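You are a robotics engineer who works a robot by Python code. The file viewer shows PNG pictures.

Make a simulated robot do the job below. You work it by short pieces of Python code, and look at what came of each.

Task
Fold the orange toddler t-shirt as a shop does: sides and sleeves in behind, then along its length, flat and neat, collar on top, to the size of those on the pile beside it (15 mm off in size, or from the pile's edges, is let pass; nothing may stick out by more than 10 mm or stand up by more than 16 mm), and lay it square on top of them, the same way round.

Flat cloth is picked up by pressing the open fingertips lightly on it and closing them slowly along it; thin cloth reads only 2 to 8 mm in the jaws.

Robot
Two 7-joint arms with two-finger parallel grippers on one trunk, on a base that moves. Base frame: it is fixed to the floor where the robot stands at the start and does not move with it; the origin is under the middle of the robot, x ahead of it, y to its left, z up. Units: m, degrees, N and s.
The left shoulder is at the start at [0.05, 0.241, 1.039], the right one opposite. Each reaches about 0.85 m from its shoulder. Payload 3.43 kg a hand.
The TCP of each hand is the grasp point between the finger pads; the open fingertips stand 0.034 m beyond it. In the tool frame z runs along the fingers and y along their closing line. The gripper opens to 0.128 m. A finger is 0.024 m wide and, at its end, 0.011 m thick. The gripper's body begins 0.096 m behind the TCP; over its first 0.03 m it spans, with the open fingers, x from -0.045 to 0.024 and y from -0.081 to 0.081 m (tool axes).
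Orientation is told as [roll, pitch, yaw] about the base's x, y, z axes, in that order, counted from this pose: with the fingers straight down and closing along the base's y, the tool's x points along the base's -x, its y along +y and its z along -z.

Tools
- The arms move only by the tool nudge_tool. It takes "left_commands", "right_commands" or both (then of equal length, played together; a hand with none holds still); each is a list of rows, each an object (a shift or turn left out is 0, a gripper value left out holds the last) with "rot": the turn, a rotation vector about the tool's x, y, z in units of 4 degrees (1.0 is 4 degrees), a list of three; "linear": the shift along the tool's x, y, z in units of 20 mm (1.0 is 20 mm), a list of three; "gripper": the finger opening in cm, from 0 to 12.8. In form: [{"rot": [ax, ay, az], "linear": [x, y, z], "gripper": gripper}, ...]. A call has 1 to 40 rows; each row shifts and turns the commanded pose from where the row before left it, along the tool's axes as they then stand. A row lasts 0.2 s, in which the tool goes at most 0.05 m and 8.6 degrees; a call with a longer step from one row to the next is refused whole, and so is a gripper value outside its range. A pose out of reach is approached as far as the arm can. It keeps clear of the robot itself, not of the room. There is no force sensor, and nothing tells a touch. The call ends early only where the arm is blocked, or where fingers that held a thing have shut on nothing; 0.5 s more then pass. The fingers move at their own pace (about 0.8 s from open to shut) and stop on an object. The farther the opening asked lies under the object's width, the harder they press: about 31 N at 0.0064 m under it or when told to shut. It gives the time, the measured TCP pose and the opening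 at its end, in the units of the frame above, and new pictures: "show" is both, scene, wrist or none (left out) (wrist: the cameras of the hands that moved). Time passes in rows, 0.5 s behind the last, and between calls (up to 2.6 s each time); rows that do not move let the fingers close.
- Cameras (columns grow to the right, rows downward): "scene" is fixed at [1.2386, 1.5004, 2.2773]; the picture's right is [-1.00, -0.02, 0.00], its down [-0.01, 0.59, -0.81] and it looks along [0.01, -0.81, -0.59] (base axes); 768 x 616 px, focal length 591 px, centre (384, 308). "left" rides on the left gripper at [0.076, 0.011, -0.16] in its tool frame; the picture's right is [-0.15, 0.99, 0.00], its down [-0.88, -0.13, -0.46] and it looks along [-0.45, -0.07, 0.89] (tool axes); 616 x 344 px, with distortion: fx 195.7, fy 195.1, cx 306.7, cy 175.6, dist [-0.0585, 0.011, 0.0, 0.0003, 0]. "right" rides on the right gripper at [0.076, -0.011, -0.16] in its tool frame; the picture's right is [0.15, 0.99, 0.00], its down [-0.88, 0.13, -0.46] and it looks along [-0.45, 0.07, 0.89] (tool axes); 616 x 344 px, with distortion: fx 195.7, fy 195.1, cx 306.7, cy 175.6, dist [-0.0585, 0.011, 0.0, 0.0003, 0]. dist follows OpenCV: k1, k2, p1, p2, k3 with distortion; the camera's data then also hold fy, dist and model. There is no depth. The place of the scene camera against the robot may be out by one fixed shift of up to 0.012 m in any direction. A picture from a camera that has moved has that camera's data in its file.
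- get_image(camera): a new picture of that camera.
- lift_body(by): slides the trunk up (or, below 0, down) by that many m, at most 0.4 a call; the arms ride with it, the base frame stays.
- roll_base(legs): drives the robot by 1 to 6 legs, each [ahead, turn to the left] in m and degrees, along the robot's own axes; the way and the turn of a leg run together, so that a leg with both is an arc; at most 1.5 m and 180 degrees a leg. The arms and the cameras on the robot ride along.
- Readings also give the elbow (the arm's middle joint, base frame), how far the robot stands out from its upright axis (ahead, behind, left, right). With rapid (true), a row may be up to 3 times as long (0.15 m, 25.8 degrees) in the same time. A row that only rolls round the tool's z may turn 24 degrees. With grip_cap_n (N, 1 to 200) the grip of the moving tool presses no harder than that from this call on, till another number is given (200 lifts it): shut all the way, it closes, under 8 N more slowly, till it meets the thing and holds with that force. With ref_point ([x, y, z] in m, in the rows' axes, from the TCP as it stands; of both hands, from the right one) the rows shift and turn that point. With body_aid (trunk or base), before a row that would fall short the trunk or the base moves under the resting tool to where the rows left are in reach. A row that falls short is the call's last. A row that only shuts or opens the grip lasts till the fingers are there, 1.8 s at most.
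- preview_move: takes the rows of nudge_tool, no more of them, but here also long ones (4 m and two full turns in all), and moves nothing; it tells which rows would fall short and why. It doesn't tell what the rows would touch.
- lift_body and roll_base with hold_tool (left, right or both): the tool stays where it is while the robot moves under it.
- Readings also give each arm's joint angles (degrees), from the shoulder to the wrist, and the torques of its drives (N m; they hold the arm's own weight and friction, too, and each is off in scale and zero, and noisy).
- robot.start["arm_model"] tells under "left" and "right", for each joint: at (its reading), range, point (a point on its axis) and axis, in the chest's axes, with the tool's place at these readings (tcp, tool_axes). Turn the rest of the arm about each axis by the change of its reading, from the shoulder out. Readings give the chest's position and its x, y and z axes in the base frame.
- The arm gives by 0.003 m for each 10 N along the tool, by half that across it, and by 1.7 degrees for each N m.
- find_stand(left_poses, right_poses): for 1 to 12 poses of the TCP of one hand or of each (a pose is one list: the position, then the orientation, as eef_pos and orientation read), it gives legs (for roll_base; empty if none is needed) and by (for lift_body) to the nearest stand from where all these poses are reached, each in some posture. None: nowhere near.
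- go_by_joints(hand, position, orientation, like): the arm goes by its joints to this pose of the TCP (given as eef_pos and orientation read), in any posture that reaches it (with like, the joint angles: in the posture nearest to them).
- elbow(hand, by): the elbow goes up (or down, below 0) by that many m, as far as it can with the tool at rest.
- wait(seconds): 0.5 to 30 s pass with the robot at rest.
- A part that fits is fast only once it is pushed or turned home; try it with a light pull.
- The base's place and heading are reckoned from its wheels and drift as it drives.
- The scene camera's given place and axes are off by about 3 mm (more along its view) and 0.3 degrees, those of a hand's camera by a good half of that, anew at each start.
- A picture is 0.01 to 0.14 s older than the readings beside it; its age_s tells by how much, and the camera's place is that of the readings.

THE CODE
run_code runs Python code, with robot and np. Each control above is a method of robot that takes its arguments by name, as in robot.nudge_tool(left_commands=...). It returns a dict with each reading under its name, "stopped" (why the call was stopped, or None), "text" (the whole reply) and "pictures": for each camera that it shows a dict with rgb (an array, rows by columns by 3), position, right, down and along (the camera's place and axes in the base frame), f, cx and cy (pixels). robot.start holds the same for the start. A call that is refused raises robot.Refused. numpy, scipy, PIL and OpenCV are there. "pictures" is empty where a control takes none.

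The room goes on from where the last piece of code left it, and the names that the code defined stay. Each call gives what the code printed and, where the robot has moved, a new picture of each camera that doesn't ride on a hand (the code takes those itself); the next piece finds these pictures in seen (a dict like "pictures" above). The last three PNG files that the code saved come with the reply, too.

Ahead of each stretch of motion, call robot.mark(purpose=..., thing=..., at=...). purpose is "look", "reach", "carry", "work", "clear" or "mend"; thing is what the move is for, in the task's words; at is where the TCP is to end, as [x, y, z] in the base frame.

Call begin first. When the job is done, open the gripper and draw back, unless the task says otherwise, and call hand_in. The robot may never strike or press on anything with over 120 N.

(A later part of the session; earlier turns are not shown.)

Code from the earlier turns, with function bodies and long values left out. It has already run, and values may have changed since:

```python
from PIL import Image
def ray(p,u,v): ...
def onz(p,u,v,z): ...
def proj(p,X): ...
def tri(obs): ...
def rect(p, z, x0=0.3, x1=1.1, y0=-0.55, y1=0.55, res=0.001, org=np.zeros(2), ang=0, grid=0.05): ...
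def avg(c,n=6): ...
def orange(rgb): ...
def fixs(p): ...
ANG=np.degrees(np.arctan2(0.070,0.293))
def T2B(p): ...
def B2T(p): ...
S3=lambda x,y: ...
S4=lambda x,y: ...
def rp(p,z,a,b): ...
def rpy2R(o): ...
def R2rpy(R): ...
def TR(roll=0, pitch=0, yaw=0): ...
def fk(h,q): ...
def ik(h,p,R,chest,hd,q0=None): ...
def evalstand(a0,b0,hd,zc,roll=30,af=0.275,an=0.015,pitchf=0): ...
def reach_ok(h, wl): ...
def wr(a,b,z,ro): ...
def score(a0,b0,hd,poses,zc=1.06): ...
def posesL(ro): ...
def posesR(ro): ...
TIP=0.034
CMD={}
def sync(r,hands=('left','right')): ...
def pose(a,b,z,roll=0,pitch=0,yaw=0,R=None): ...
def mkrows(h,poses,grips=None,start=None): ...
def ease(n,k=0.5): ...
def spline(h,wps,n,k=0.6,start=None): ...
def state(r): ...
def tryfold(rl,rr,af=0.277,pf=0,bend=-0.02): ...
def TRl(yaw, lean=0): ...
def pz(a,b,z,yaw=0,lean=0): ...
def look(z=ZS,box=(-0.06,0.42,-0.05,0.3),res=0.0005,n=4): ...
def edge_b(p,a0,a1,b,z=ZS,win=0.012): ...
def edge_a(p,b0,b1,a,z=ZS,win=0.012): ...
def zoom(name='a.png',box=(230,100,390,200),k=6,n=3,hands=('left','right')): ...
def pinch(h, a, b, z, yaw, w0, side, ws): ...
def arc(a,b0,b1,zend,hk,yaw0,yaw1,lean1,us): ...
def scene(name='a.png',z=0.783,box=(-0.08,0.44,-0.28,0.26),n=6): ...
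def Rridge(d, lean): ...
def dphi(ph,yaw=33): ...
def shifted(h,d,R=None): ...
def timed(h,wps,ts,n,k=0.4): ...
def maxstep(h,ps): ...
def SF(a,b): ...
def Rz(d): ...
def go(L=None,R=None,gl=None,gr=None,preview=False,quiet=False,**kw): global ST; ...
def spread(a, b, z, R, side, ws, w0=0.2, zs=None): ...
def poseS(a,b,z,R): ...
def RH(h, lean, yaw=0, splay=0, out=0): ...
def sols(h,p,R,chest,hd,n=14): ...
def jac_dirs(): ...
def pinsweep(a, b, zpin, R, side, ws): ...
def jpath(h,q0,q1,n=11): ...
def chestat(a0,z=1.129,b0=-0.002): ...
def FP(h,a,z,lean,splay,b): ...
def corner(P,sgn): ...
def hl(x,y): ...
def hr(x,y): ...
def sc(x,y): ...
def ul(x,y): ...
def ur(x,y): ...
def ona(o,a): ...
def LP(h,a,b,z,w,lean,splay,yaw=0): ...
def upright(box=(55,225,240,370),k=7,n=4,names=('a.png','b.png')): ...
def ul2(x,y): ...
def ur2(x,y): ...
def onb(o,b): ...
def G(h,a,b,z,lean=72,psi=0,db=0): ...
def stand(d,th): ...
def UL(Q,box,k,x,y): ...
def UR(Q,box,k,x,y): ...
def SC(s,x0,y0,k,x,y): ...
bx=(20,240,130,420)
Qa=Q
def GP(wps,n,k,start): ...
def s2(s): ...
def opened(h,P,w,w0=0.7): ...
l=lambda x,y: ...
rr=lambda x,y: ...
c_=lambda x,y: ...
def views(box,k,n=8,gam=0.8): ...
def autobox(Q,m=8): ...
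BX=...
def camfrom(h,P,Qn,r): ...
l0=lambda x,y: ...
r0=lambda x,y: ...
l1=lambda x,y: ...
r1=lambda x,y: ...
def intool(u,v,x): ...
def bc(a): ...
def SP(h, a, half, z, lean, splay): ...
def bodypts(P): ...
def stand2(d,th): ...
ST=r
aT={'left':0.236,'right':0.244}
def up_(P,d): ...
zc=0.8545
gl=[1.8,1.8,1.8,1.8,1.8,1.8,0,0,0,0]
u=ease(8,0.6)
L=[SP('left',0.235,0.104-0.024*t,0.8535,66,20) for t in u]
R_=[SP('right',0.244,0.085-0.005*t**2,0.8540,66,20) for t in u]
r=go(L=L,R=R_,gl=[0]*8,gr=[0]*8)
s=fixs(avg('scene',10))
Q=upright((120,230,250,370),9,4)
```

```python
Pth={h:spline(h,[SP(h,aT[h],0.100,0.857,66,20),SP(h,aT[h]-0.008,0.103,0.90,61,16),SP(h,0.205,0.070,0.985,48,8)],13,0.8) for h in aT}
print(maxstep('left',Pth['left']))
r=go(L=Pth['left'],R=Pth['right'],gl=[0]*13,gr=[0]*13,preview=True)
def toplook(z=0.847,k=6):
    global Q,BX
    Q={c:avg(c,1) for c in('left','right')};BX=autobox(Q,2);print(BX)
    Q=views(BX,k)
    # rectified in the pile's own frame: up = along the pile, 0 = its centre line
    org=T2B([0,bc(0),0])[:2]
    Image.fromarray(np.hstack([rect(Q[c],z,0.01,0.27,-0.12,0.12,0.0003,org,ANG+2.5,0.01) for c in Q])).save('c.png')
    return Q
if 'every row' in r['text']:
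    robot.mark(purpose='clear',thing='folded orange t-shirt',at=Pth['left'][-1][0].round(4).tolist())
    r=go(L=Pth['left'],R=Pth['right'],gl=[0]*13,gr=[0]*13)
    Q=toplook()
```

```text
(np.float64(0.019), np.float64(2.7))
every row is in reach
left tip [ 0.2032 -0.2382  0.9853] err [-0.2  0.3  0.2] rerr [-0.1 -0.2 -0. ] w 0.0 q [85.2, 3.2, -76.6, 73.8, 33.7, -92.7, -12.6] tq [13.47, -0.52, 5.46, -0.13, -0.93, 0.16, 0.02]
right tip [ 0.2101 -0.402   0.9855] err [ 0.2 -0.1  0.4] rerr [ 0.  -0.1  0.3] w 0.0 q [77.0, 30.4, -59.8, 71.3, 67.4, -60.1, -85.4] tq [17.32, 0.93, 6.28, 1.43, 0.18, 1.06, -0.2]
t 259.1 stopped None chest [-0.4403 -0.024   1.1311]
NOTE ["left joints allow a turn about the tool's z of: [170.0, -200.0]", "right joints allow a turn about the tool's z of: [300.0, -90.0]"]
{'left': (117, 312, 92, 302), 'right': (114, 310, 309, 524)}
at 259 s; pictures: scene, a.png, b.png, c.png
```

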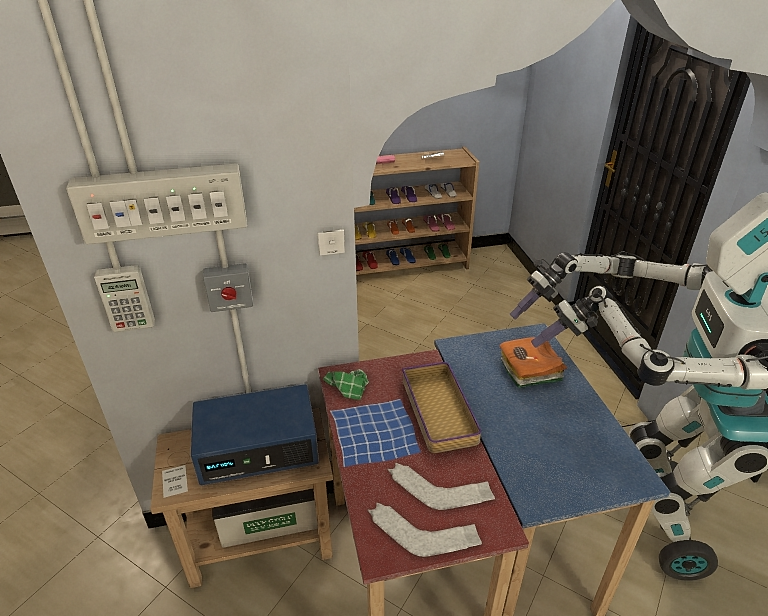

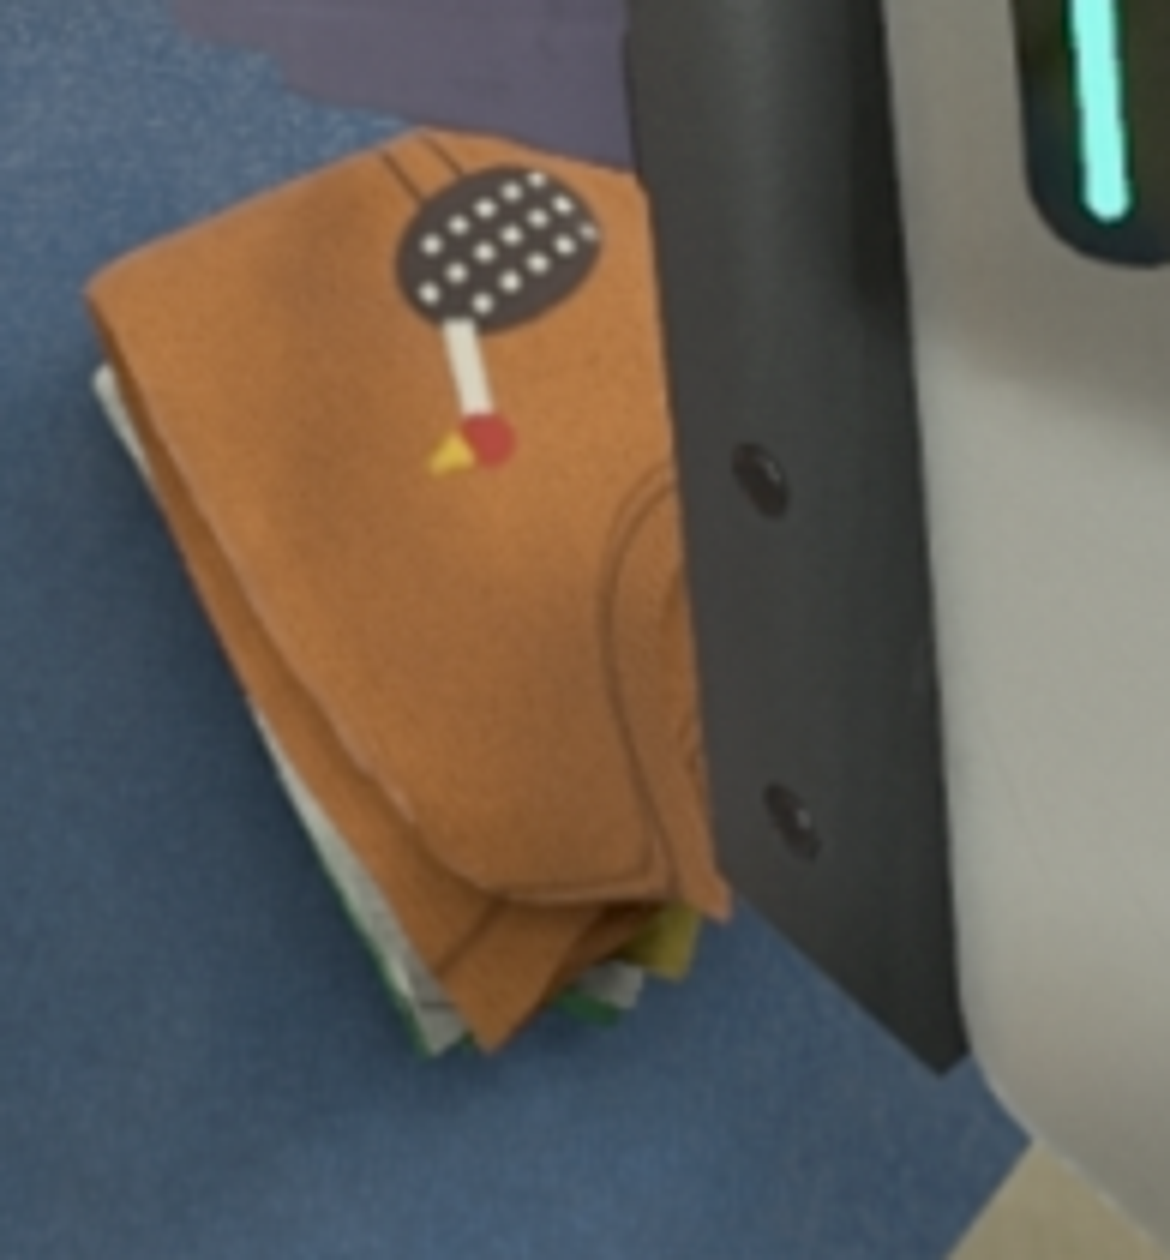

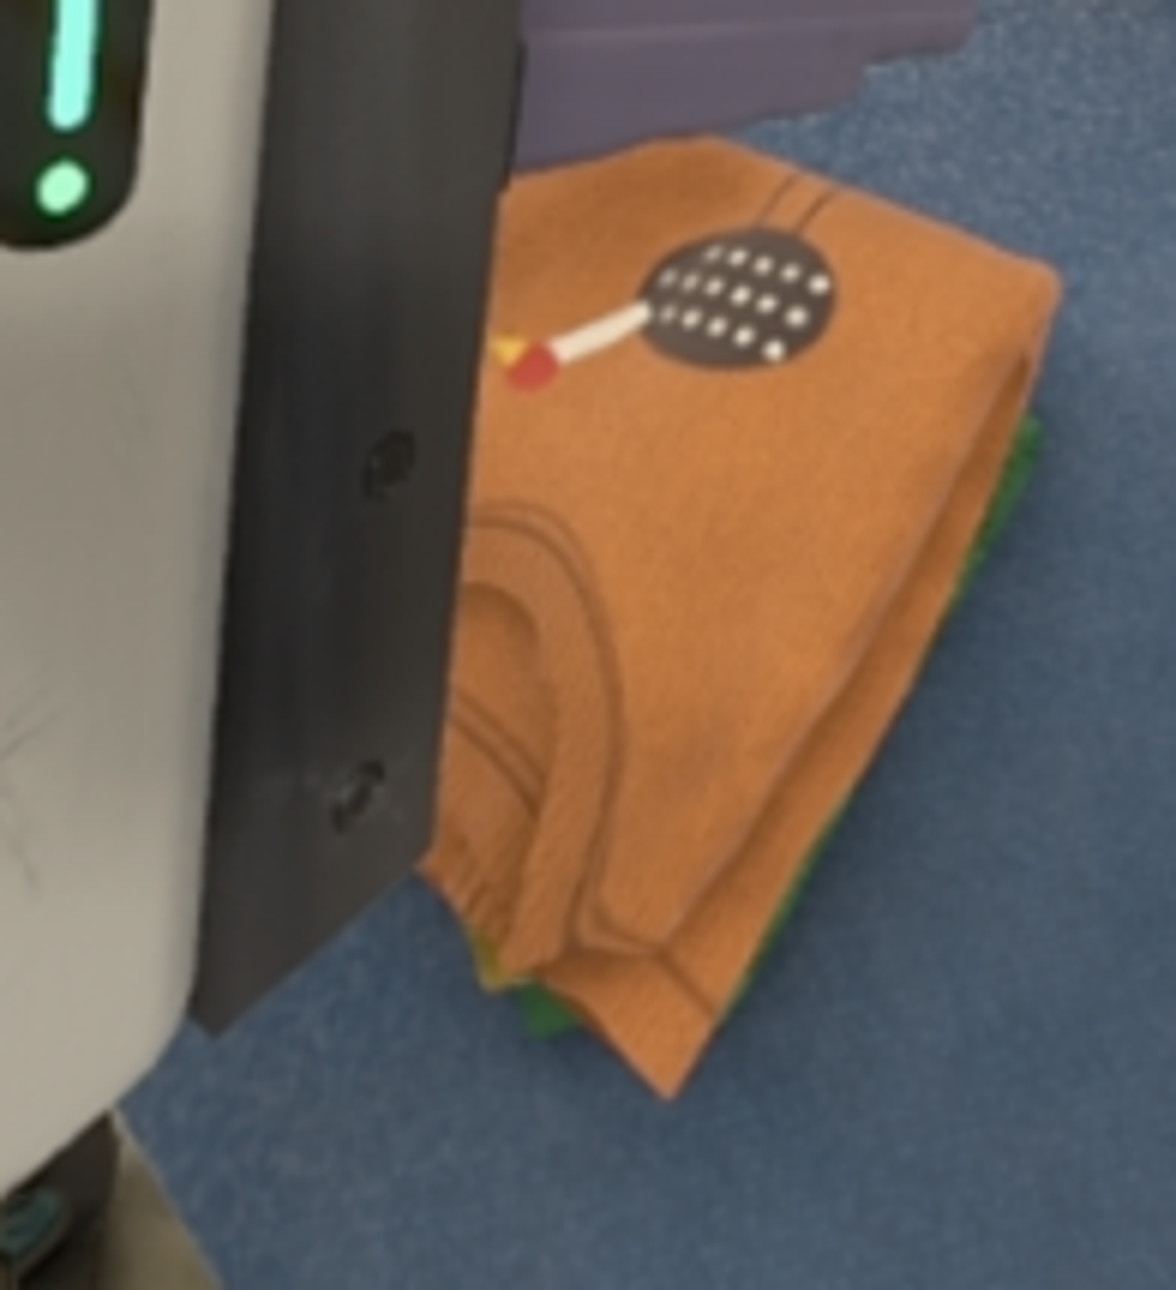

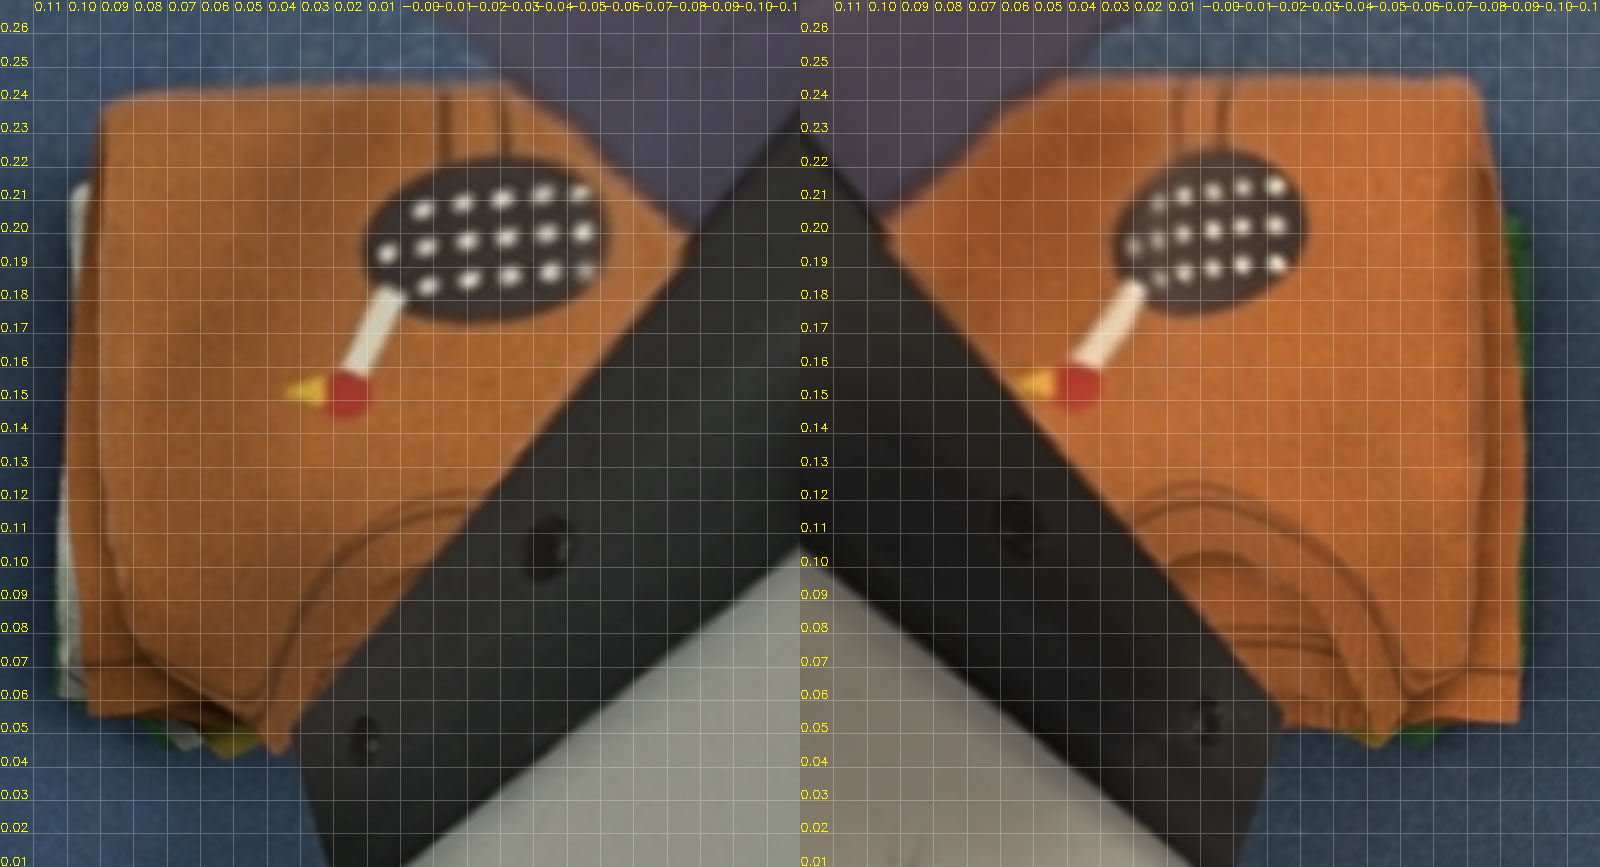

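```python
PY=2.5
def WP(h,a,half,z,w=5,lean=58,splay=80):
    # back corner of the lower fingertip at 'half' from the pile's centre line
    sg=1 if h=='left' else -1;R=RH(h,lean,PY,splay,0);up=R[:,1]*(1 if R[2,1]>0 else -1)
    c=np.array([0,bc(0),z])+Rz(PY)@np.array([a,sg*half,0])
    tip=T2B(c)+up*(0.011+w/200)
    return (tip-R[:,2]*TIP,R)
ch0=B2T(ST['chest position']);ax=np.array(ST['chest axes']);hd0=np.degrees(np.arctan2(ax[0][1],ax[0][0]));print(ch0,hd0)
for d,th in((0.10,0),(0.14,0),(0.12,6),(0.16,4)):
    t=np.radians(hd0-ANG+th/2);c=ch0[:2]+d*np.array([np.cos(t),np.sin(t)]);ch=T2B([c[0],c[1],1.131]);print(d,th,c.round(3))
    for sp in(70,85):
        for h in('left','right'):
            q=ST[h+'_joint angles'];o=[]
            for P in(WP(h,0.16,0.11,0.93,5,55,40),WP(h,0.12,0.125,0.87,5,58,sp),WP(h,0.12,0.064,0.848,5,58,sp)):
                q,e,pts=ik(h,P[0],P[1],ch,hd0+th,q);o.append((q.round().astype(int).tolist(),round(e)))
            print('  ',sp,h,o[1:],'wrist',pts[5].round(2),'elbow',pts[3].round(2))
# jamb of the arch
o1,d1=ray(s,357.5,300);o2,d2=ray(*UR(Qa,bx,4,880,440))
o3,d3=ray(*UL(Qa,bx,4,322,150))
for o,d in((o2,d2),(o3,d3)):
    k=np.linalg.solve(np.c_[d1[:2],-d[:2]],(o-o1)[:2]);print('jamb',(o1+d1*k[0]).round(3))
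```

```text
[-0.4403 -0.024   1.1311] -6.638205823736681
0.1 0 [-0.346 -0.058]
   70 left [([73, 50, -89, 127, 33, -40, -40], 0), ([70, 38, -89, 117, 28, -42, -37], 0)] wrist [0.55 0.06 1.02] elbow [0.51 0.36 1.04]
   70 right [([54, 28, -16, 55, 90, -103, -169], 10), ([47, 25, -17, 64, 89, -98, -165], 0)] wrist [ 0.69 -0.44  1.02] elbow [ 0.4  -0.41  0.95]
   85 left [([71, 53, -85, 118, 70, -29, -83], 0), ([68, 41, -84, 110, 61, -30, -77], 0)] wrist [0.59 0.09 1.02] elbow [0.5  0.38 1.04]
   85 right [([57, 26, -18, 55, 90, -111, -169], 59), ([53, 22, -20, 59, 90, -107, -169], 37)] wrist [ 0.71 -0.42  1.04] elbow [ 0.42 -0.4   0.97]
0.14 0 [-0.309 -0.072]
   70 left [([71, 53, -91, 135, 26, -44, -34], 0), ([69, 39, -91, 125, 22, -47, -31], 0)] wrist [0.55 0.06 1.02] elbow [0.54 0.36 1.04]
   70 right [([54, 43, -40, 66, 114, -90, -169], 0), ([48, 43, -41, 78, 113, -81, -163], 0)] wrist [ 0.69 -0.44  1.02] elbow [ 0.39 -0.49  0.98]
   85 left [([86, 56, -104, 127, 53, -22, -61], 0), ([78, 43, -98, 118, 44, -26, -54], 0)] wrist [0.59 0.09 1.02] elbow [0.54 0.38 1.08]
   85 right [([53, 28, -18, 61, 94, -112, -169], 36), ([48, 23, -16, 65, 90, -110, -169], 15)] wrist [ 0.73 -0.43  1.03] elbow [ 0.44 -0.41  0.95]
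0.12 6 [-0.326 -0.059]
   70 left [([74, 42, -91, 125, 33, -41, -39], 0), ([71, 30, -91, 115, 28, -43, -37], 0)] wrist [0.55 0.06 1.02] elbow [0.51 0.36 1.04]
   70 right [([48, 48, -30, 66, 112, -92, -169], 0), ([41, 47, -30, 78, 111, -83, -163], 0)] wrist [ 0.69 -0.44  1.02] elbow [ 0.39 -0.48  0.98]
   85 left [([73, 45, -87, 117, 68, -30, -82], 0), ([70, 33, -86, 108, 61, -31, -77], 0)] wrist [0.59 0.09 1.02] elbow [0.5  0.38 1.04]
   85 right [([50, 35, -14, 62, 96, -112, -169], 38), ([45, 28, -10, 66, 90, -111, -169], 16)] wrist [ 0.73 -0.43  1.03] elbow [ 0.44 -0.4   0.95]
0.16 4 [-0.288 -0.074]
   70 left [([72, 47, -92, 135, 25, -46, -33], 0), ([69, 34, -92, 125, 21, -49, -31], 0)] wrist [0.55 0.06 1.02] elbow [0.55 0.36 1.04]
   70 right [([48, 55, -40, 77, 122, -84, -168], 0), ([43, 55, -42, 88, 119, -74, -163], 0)] wrist [ 0.69 -0.44  1.02] elbow [ 0.4  -0.51  1.  ]
   85 left [([92, 49, -111, 127, 44, -20, -50], 0), ([84, 37, -105, 119, 38, -24, -45], 0)] wrist [0.59 0.09 1.02] elbow [0.56 0.38 1.1 ]
   85 right [([46, 36, -15, 67, 99, -112, -169], 21), ([41, 29, -12, 72, 94, -110, -169], 0)] wrist [ 0.74 -0.43  1.02] elbow [ 0.46 -0.42  0.94]
jamb [ 1.382 -0.461  0.883]
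jamb [ 1.38  -0.429  0.905]
at 259 s; pictures: none, as the robot has not moved
```

```python
d,th=0.16,4
t=np.radians(hd0-ANG+th/2);c=ch0[:2]+d*np.array([np.cos(t),np.sin(t)]);ch=T2B([c[0],c[1],1.131])
for h in('left','right'):
    q,e,pts=ik(h,*CMD[h],ch,hd0+th,ST[h+'_joint angles']);print(h,q.round(),round(e,1))
    for sp in(62,68):
        q2=q
        for P in(WP(h,0.16,0.11,0.93,5,55,40),WP(h,0.12,0.125,0.87,5,58,sp),WP(h,0.12,0.064,0.848,5,58,sp)):
            q2,e,pts=ik(h,P[0],P[1],ch,hd0+th,q2);print('   ',sp,q2.round(),round(e,1))
```

```text
left [  88.    3.  -82.  104.   42. -112.    8.] 0.0
    62 [ 84.  26. -88. 131.  31. -86.  -6.] 0.0
    62 [ 77.  42. -98. 137.  16. -57. -17.] 0.0
    62 [ 74.  29. -98. 127.  14. -59. -16.] 0.0
    68 [ 84.  26. -88. 131.  31. -86.  -6.] 0.0
    68 [ 78.  45. -99. 136.  21. -47. -24.] 0.0
    68 [ 75.  32. -98. 126.  18. -50. -22.] 0.0
right [ 67.  58. -56. 119.  62. -67. -58.] 0.0
    62 [  45.   64.  -36.  104.  103.  -58. -124.] 0.0
    62 [  39.   58.  -32.   85.  119.  -77. -161.] 0.0
    62 [  34.   57.  -34.   95.  114.  -68. -155.] 0.0
    68 [  45.   64.  -36.  104.  103.  -58. -124.] 0.0
    68 [  43.   54.  -33.   79.  118.  -84. -165.] 0.0
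    68 [  38.   53.  -35.   90.  115.  -75. -160.] 0.0
at 259 s; pictures: none, as the robot has not moved
```

```python
Pth={h:spline(h,[WP(h,0.14,0.112,0.925,5,55,38)],8,0.8) for h in aT}
print(maxstep('left',Pth['left']))
r=go(L=Pth['left'],R=Pth['right'],gl=[5]*8,gr=[5]*8,preview=True)
if 'every row' in r['text']:
    robot.mark(purpose='reach',thing='folded orange t-shirt, side folds',at=WP('left',0.12,0.10,0.855,5,58,66)[0].round(4).tolist())
    r=go(L=Pth['left'],R=Pth['right'],gl=[5]*8,gr=[5]*8)
    Qb={c:avg(c,5) for c in('left','right')}
    r=robot.roll_base(legs=[[0.16,4]],hold_tool='both');ST=r;state(r);sync(r)
    Q={c:avg(c,5) for c in('left','right')}
    org=T2B([0,bc(0),0])[:2]
    Image.fromarray(np.vstack([np.hstack([rect(q[c],0.847,0.01,0.27,*((0.0,0.13) if c=='left' else(-0.13,0.0)),0.0004,org,ANG+2.5,0.01) for c in q]) for q in(Qb,Q)])).save('c.png')
```

```text
(np.float64(0.012), np.float64(5.4))
every row is in reach
left tip [ 0.1517 -0.2237  0.9542] err [-0.1 -0.3 -0.3] rerr [ 0.1 -0.  -0.1] w 0.0502 q [76.8, 26.4, -78.8, 106.2, 30.6, -72.9, -23.6] tq [12.21, -0.53, 7.03, -0.35, -0.75, 0.41, -0.06]
right tip [ 0.1604 -0.4216  0.9551] err [-0.2  0.1  0.5] rerr [ 0.2 -0.1 -0. ] w 0.0497 q [68.4, 34.3, -46.6, 57.1, 99.5, -67.3, -142.1] tq [16.76, 2.95, 5.18, 3.17, 0.79, 0.8, -0.12]
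t 261.2 stopped None chest [-0.4404 -0.0241  1.1311]
NOTE ["left joints allow a turn about the tool's z of: [210.0, -230.0]", "right joints allow a turn about the tool's z of: [320.0, -30.0]"]
left tip [ 0.1498 -0.2254  0.9545] err [-2.  -2.  -0.1] rerr [-0.2 -0.1 -0. ] w 0.0502 q [75.2, 21.6, -83.2, 132.9, 25.1, -95.9, -8.2] tq [9.98, -1.46, 5.62, -0.55, -0.85, -0.01, 0.0]
right tip [ 0.1585 -0.4242  0.9546] err [-1.9 -2.3  0.2] rerr [-0.3  0.1 -0.2] w 0.0497 q [45.8, 70.8, -41.3, 108.6, 106.0, -51.2, -123.0] tq [10.76, 6.08, 6.91, 0.52, 0.67, 0.86, -0.2]
t 265.3 stopped None chest [-0.2903 -0.0748  1.1318]
at 265 s; pictures: scene, c.png
```

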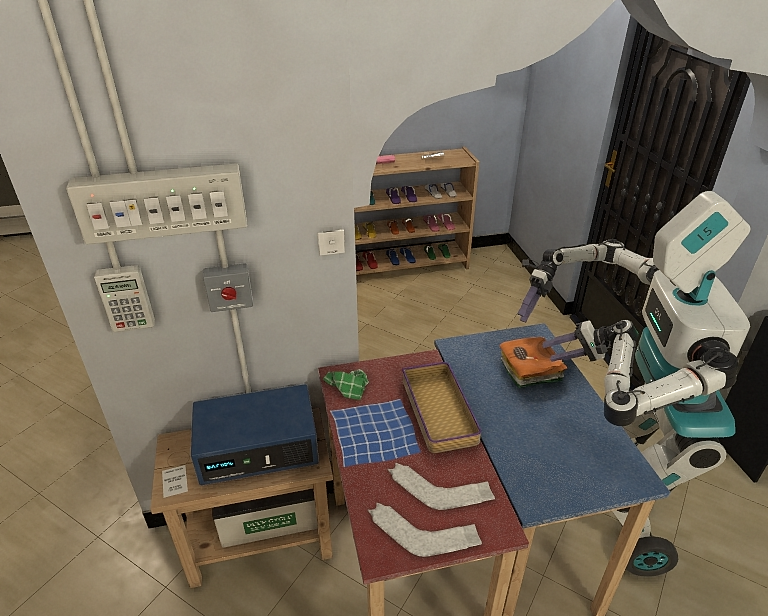

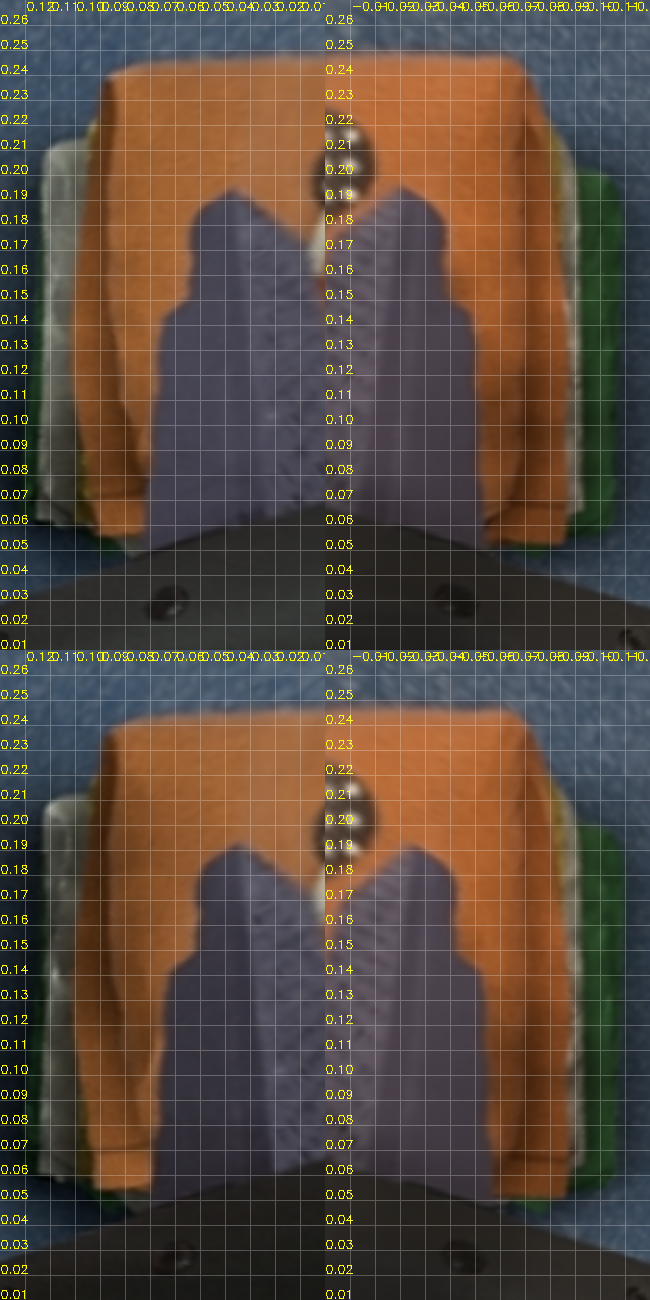

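```python
aS=0.120;SPL=66
Pth={h:spline(h,[WP(h,aS+0.004,0.120,0.885,5,57,58),WP(h,aS,0.113,0.8555,5,58,SPL)],9,0.9) for h in aT}
ent=[(0.104,0.850),(0.097,0.8475),(0.090,0.849),(0.083,0.8485),(0.064,0.8478)]
E={h:spline(h,[WP(h,aS,hf,z,5,58,SPL) for hf,z in ent],12,0.5,start=Pth[h][-1]) for h in aT}
print(maxstep('left',Pth['left']))
r=go(L=Pth['left']+E['left'],R=Pth['right']+E['right'],gl=[5]*21,gr=[5]*21,preview=True)
if 'every row' in r['text']:
    r=go(L=Pth['left'],R=Pth['right'],gl=[5]*9,gr=[5]*9)
    B5={'left':(70,230,215,345),'right':(70,230,270,400)}
    Q=views(B5,8,6)
```

```text
(np.float64(0.012), np.float64(5.0))
every row is in reach
left tip [ 0.1238 -0.2281  0.8861] err [0.2 0.2 0.1] rerr [ 0.1 -0.3  0.1] w 0.0502 q [67.8, 42.6, -91.6, 133.7, 18.1, -52.2, -28.2] tq [8.35, 0.62, 5.49, 1.08, -0.67, 0.36, -0.01]
right tip [ 0.1312 -0.4191  0.8858] err [-0.6  0.2 -0.2] rerr [-0.  -0.   0.1] w 0.0497 q [43.3, 57.0, -39.7, 82.4, 121.1, -76.8, -165.6] tq [12.47, 6.39, 6.34, 1.88, 1.15, 0.34, -0.17]
t 267.4 stopped None chest [-0.2902 -0.0748  1.1318]
NOTE ["left joints allow a turn about the tool's z of: [210.0, -240.0]", "right joints allow a turn about the tool's z of: [350.0, -10.0]"]
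at 267 s; pictures: scene, a.png, b.png
```

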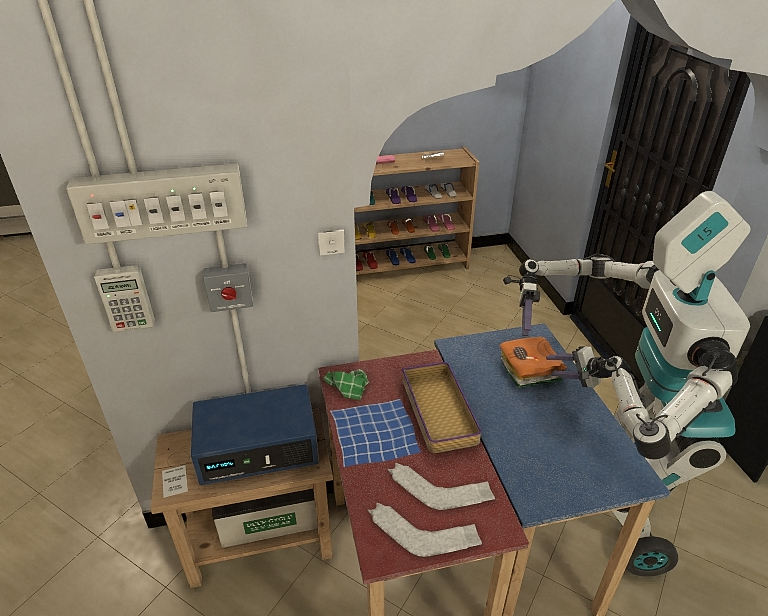

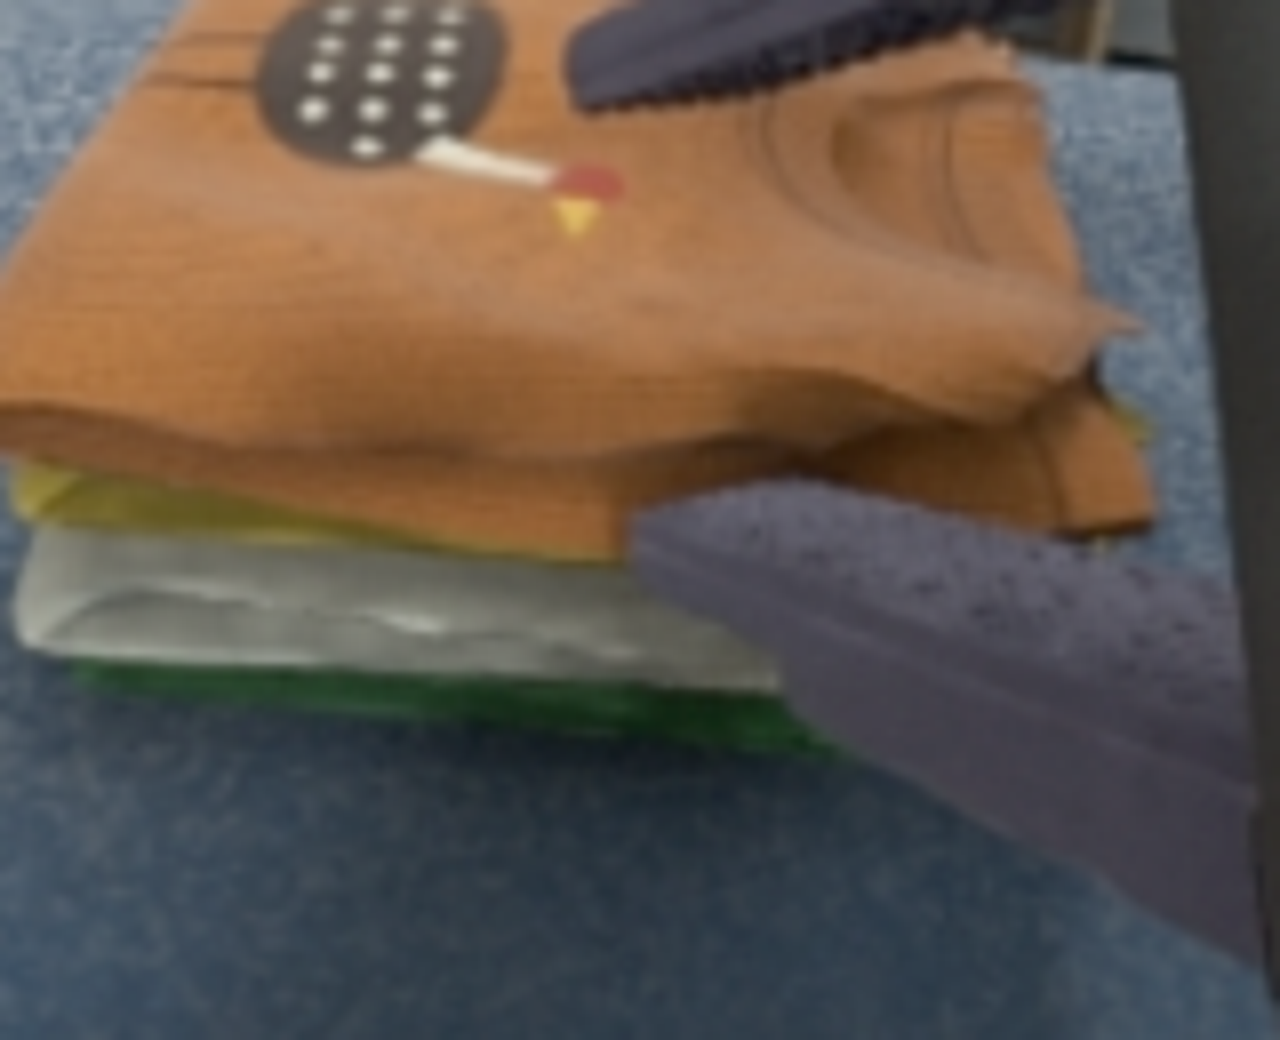

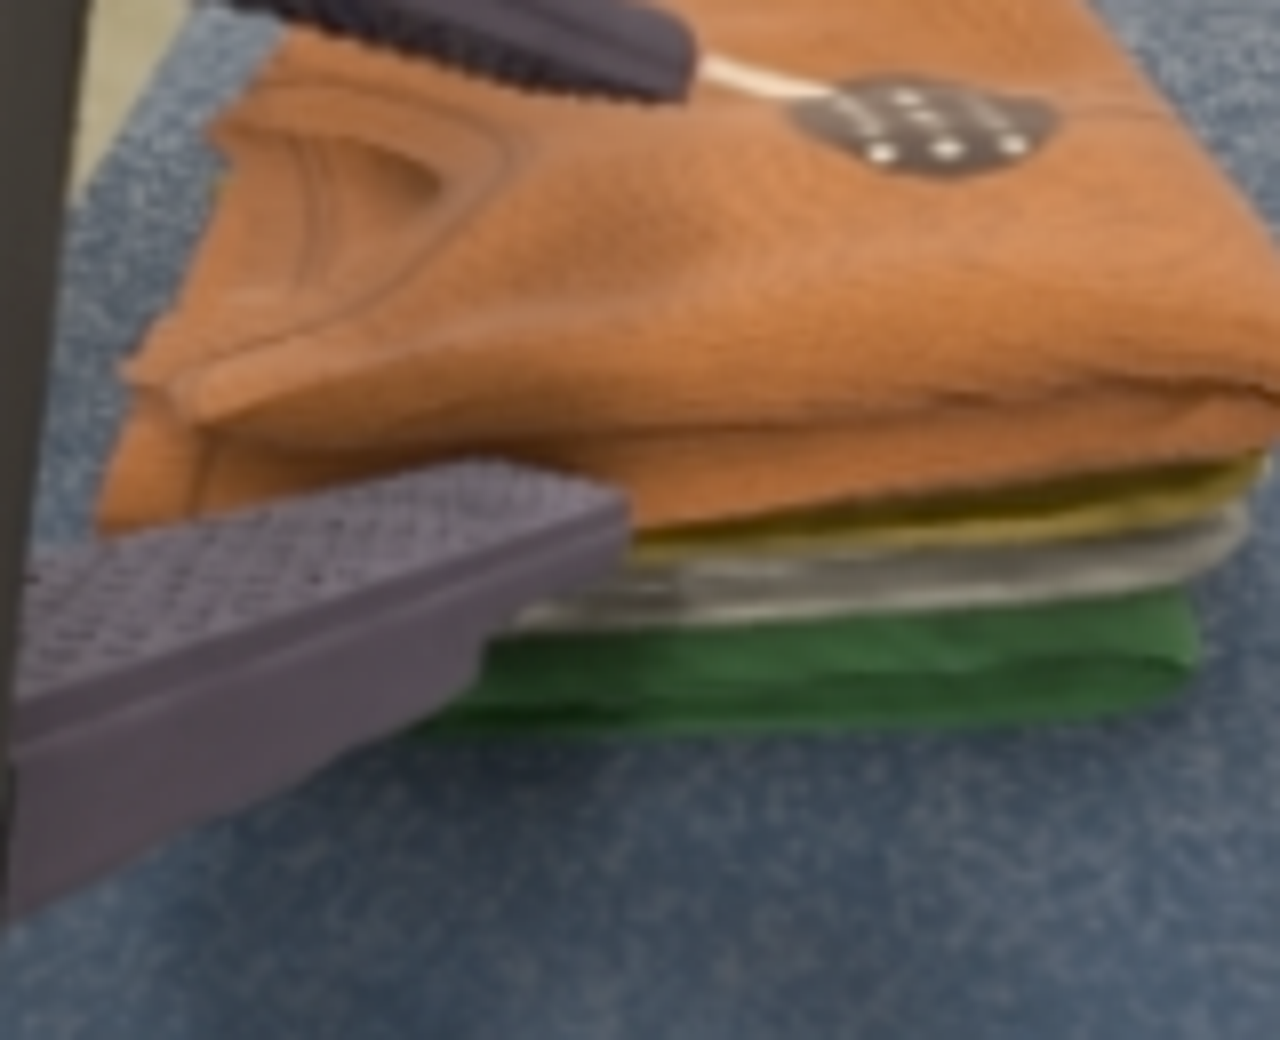

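```python
def toP(X): return Rz(-PY)@(B2T(X)-np.array([0,bc(0),0]))
def onhalf(o,hf):
    p,d=ray(*o);p0=toP(p);d0=toP(p+d)-p0;return (p0+d0*(hf-p0[1])/d0[1]).round(4)
lq=lambda x,y:UL(Q,B5['left'],8,x,y);rq=lambda x,y:UR(Q,B5['right'],8,x,y)
print('cams',toP(Q['left']['position']),toP(Q['right']['position']))
for nm,q in(('crev',(450,458)),('crev',(650,452)),('crev',(760,437)),('bottom',(450,553)),('bottom',(600,560))): print('L',nm,[onhalf(lq(*q),hf) for hf in(0.082,0.088,0.094,0.100)])
for nm,q in(('crev',(800,420)),('crev',(620,432)),('crev',(470,438)),('bottom',(800,505)),('bottom',(650,530))): print('R',nm,[onhalf(rq(*q),-hf) for hf in(0.078,0.084,0.090,0.096)])
```

```text
cams [0.1319 0.2703 0.999 ] [ 0.1332 -0.2707  0.9968]
L crev [array([0.1629, 0.082 , 0.8468]), array([0.1619, 0.088 , 0.8516]), array([0.161 , 0.094 , 0.8565]), array([0.16  , 0.1   , 0.8613])]
L crev [array([0.1329, 0.082 , 0.8504]), array([0.1329, 0.088 , 0.8552]), array([0.1328, 0.094 , 0.8599]), array([0.1328, 0.1   , 0.8646])]
L crev [array([0.1165, 0.082 , 0.8547]), array([0.117 , 0.088 , 0.8593]), array([0.1175, 0.094 , 0.8639]), array([0.118 , 0.1   , 0.8685])]
L bottom [array([0.1632, 0.082 , 0.8276]), array([0.1622, 0.088 , 0.8331]), array([0.1612, 0.094 , 0.8385]), array([0.1602, 0.1   , 0.844 ])]
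L bottom [array([0.1396, 0.082 , 0.828 ]), array([0.1394, 0.088 , 0.8335]), array([0.1391, 0.094 , 0.8389]), array([0.1389, 0.1   , 0.8444])]
R crev [array([ 0.159 , -0.078 ,  0.8488]), array([ 0.1582, -0.084 ,  0.8534]), array([ 0.1574, -0.09  ,  0.858 ]), array([ 0.1566, -0.096 ,  0.8626])]
R crev [array([ 0.1316, -0.078 ,  0.8488]), array([ 0.1317, -0.084 ,  0.8534]), array([ 0.1317, -0.09  ,  0.8581]), array([ 0.1318, -0.096 ,  0.8627])]
R crev [array([ 0.1084, -0.078 ,  0.8496]), array([ 0.1092, -0.084 ,  0.8542]), array([ 0.1099, -0.09  ,  0.8588]), array([ 0.1107, -0.096 ,  0.8634])]
R bottom [array([ 0.159, -0.078,  0.832]), array([ 0.1582, -0.084 ,  0.8371]), array([ 0.1574, -0.09  ,  0.8423]), array([ 0.1566, -0.096 ,  0.8474])]
R bottom [array([ 0.1351, -0.078 ,  0.8287]), array([ 0.1351, -0.084 ,  0.834 ]), array([ 0.135 , -0.09  ,  0.8392]), array([ 0.135 , -0.096 ,  0.8444])]
at 267 s; pictures: none, as the robot has not moved
```

```python
ent=[(0.104,0.8498),(0.097,0.8467),(0.091,0.848),(0.082,0.8482)]
off={'left':0.0015,'right':-0.0005}
E={h:spline(h,[WP(h,aS,hf+off[h],z,5,58,SPL) for hf,z in ent],9,0.6) for h in aT}
robot.mark(purpose='work',thing='folded orange t-shirt, tuck the side folds in',at=WP('left',aS,0.064,0.848,5,58,SPL)[0].round(4).tolist())
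r=go(L=E['left'],R=E['right'],gl=[5]*9,gr=[5]*9)
Q=views(B5,8,6)
s=fixs(avg('scene',8));Image.fromarray(s['rgb']).crop((490,328,570,392)).resize((1120,896),Image.BICUBIC).save('c.png')
```

```text
left tip [ 0.1253 -0.2573  0.8788] err [0.5 0.4 0.1] rerr [ 0.1 -0.2  0.1] w 0.0502 q [67.1, 36.3, -91.3, 129.0, 17.4, -53.8, -27.6] tq [9.22, -0.38, 5.78, 1.03, -0.69, 0.41, -0.03]
right tip [ 0.1304 -0.3878  0.8787] err [-0.   0.1  0.1] rerr [-0.1  0.   0.1] w 0.0497 q [42.1, 57.2, -41.8, 88.1, 120.2, -71.5, -162.6] tq [12.43, 5.96, 6.33, 2.29, 1.1, 0.48, -0.15]
t 269.6 stopped None chest [-0.2903 -0.0749  1.1315]
NOTE ["left joints allow a turn about the tool's z of: [220.0, -210.0]", "right joints allow a turn about the tool's z of: [350.0, -10.0]"]
at 270 s; pictures: scene, a.png, b.png, c.png
```

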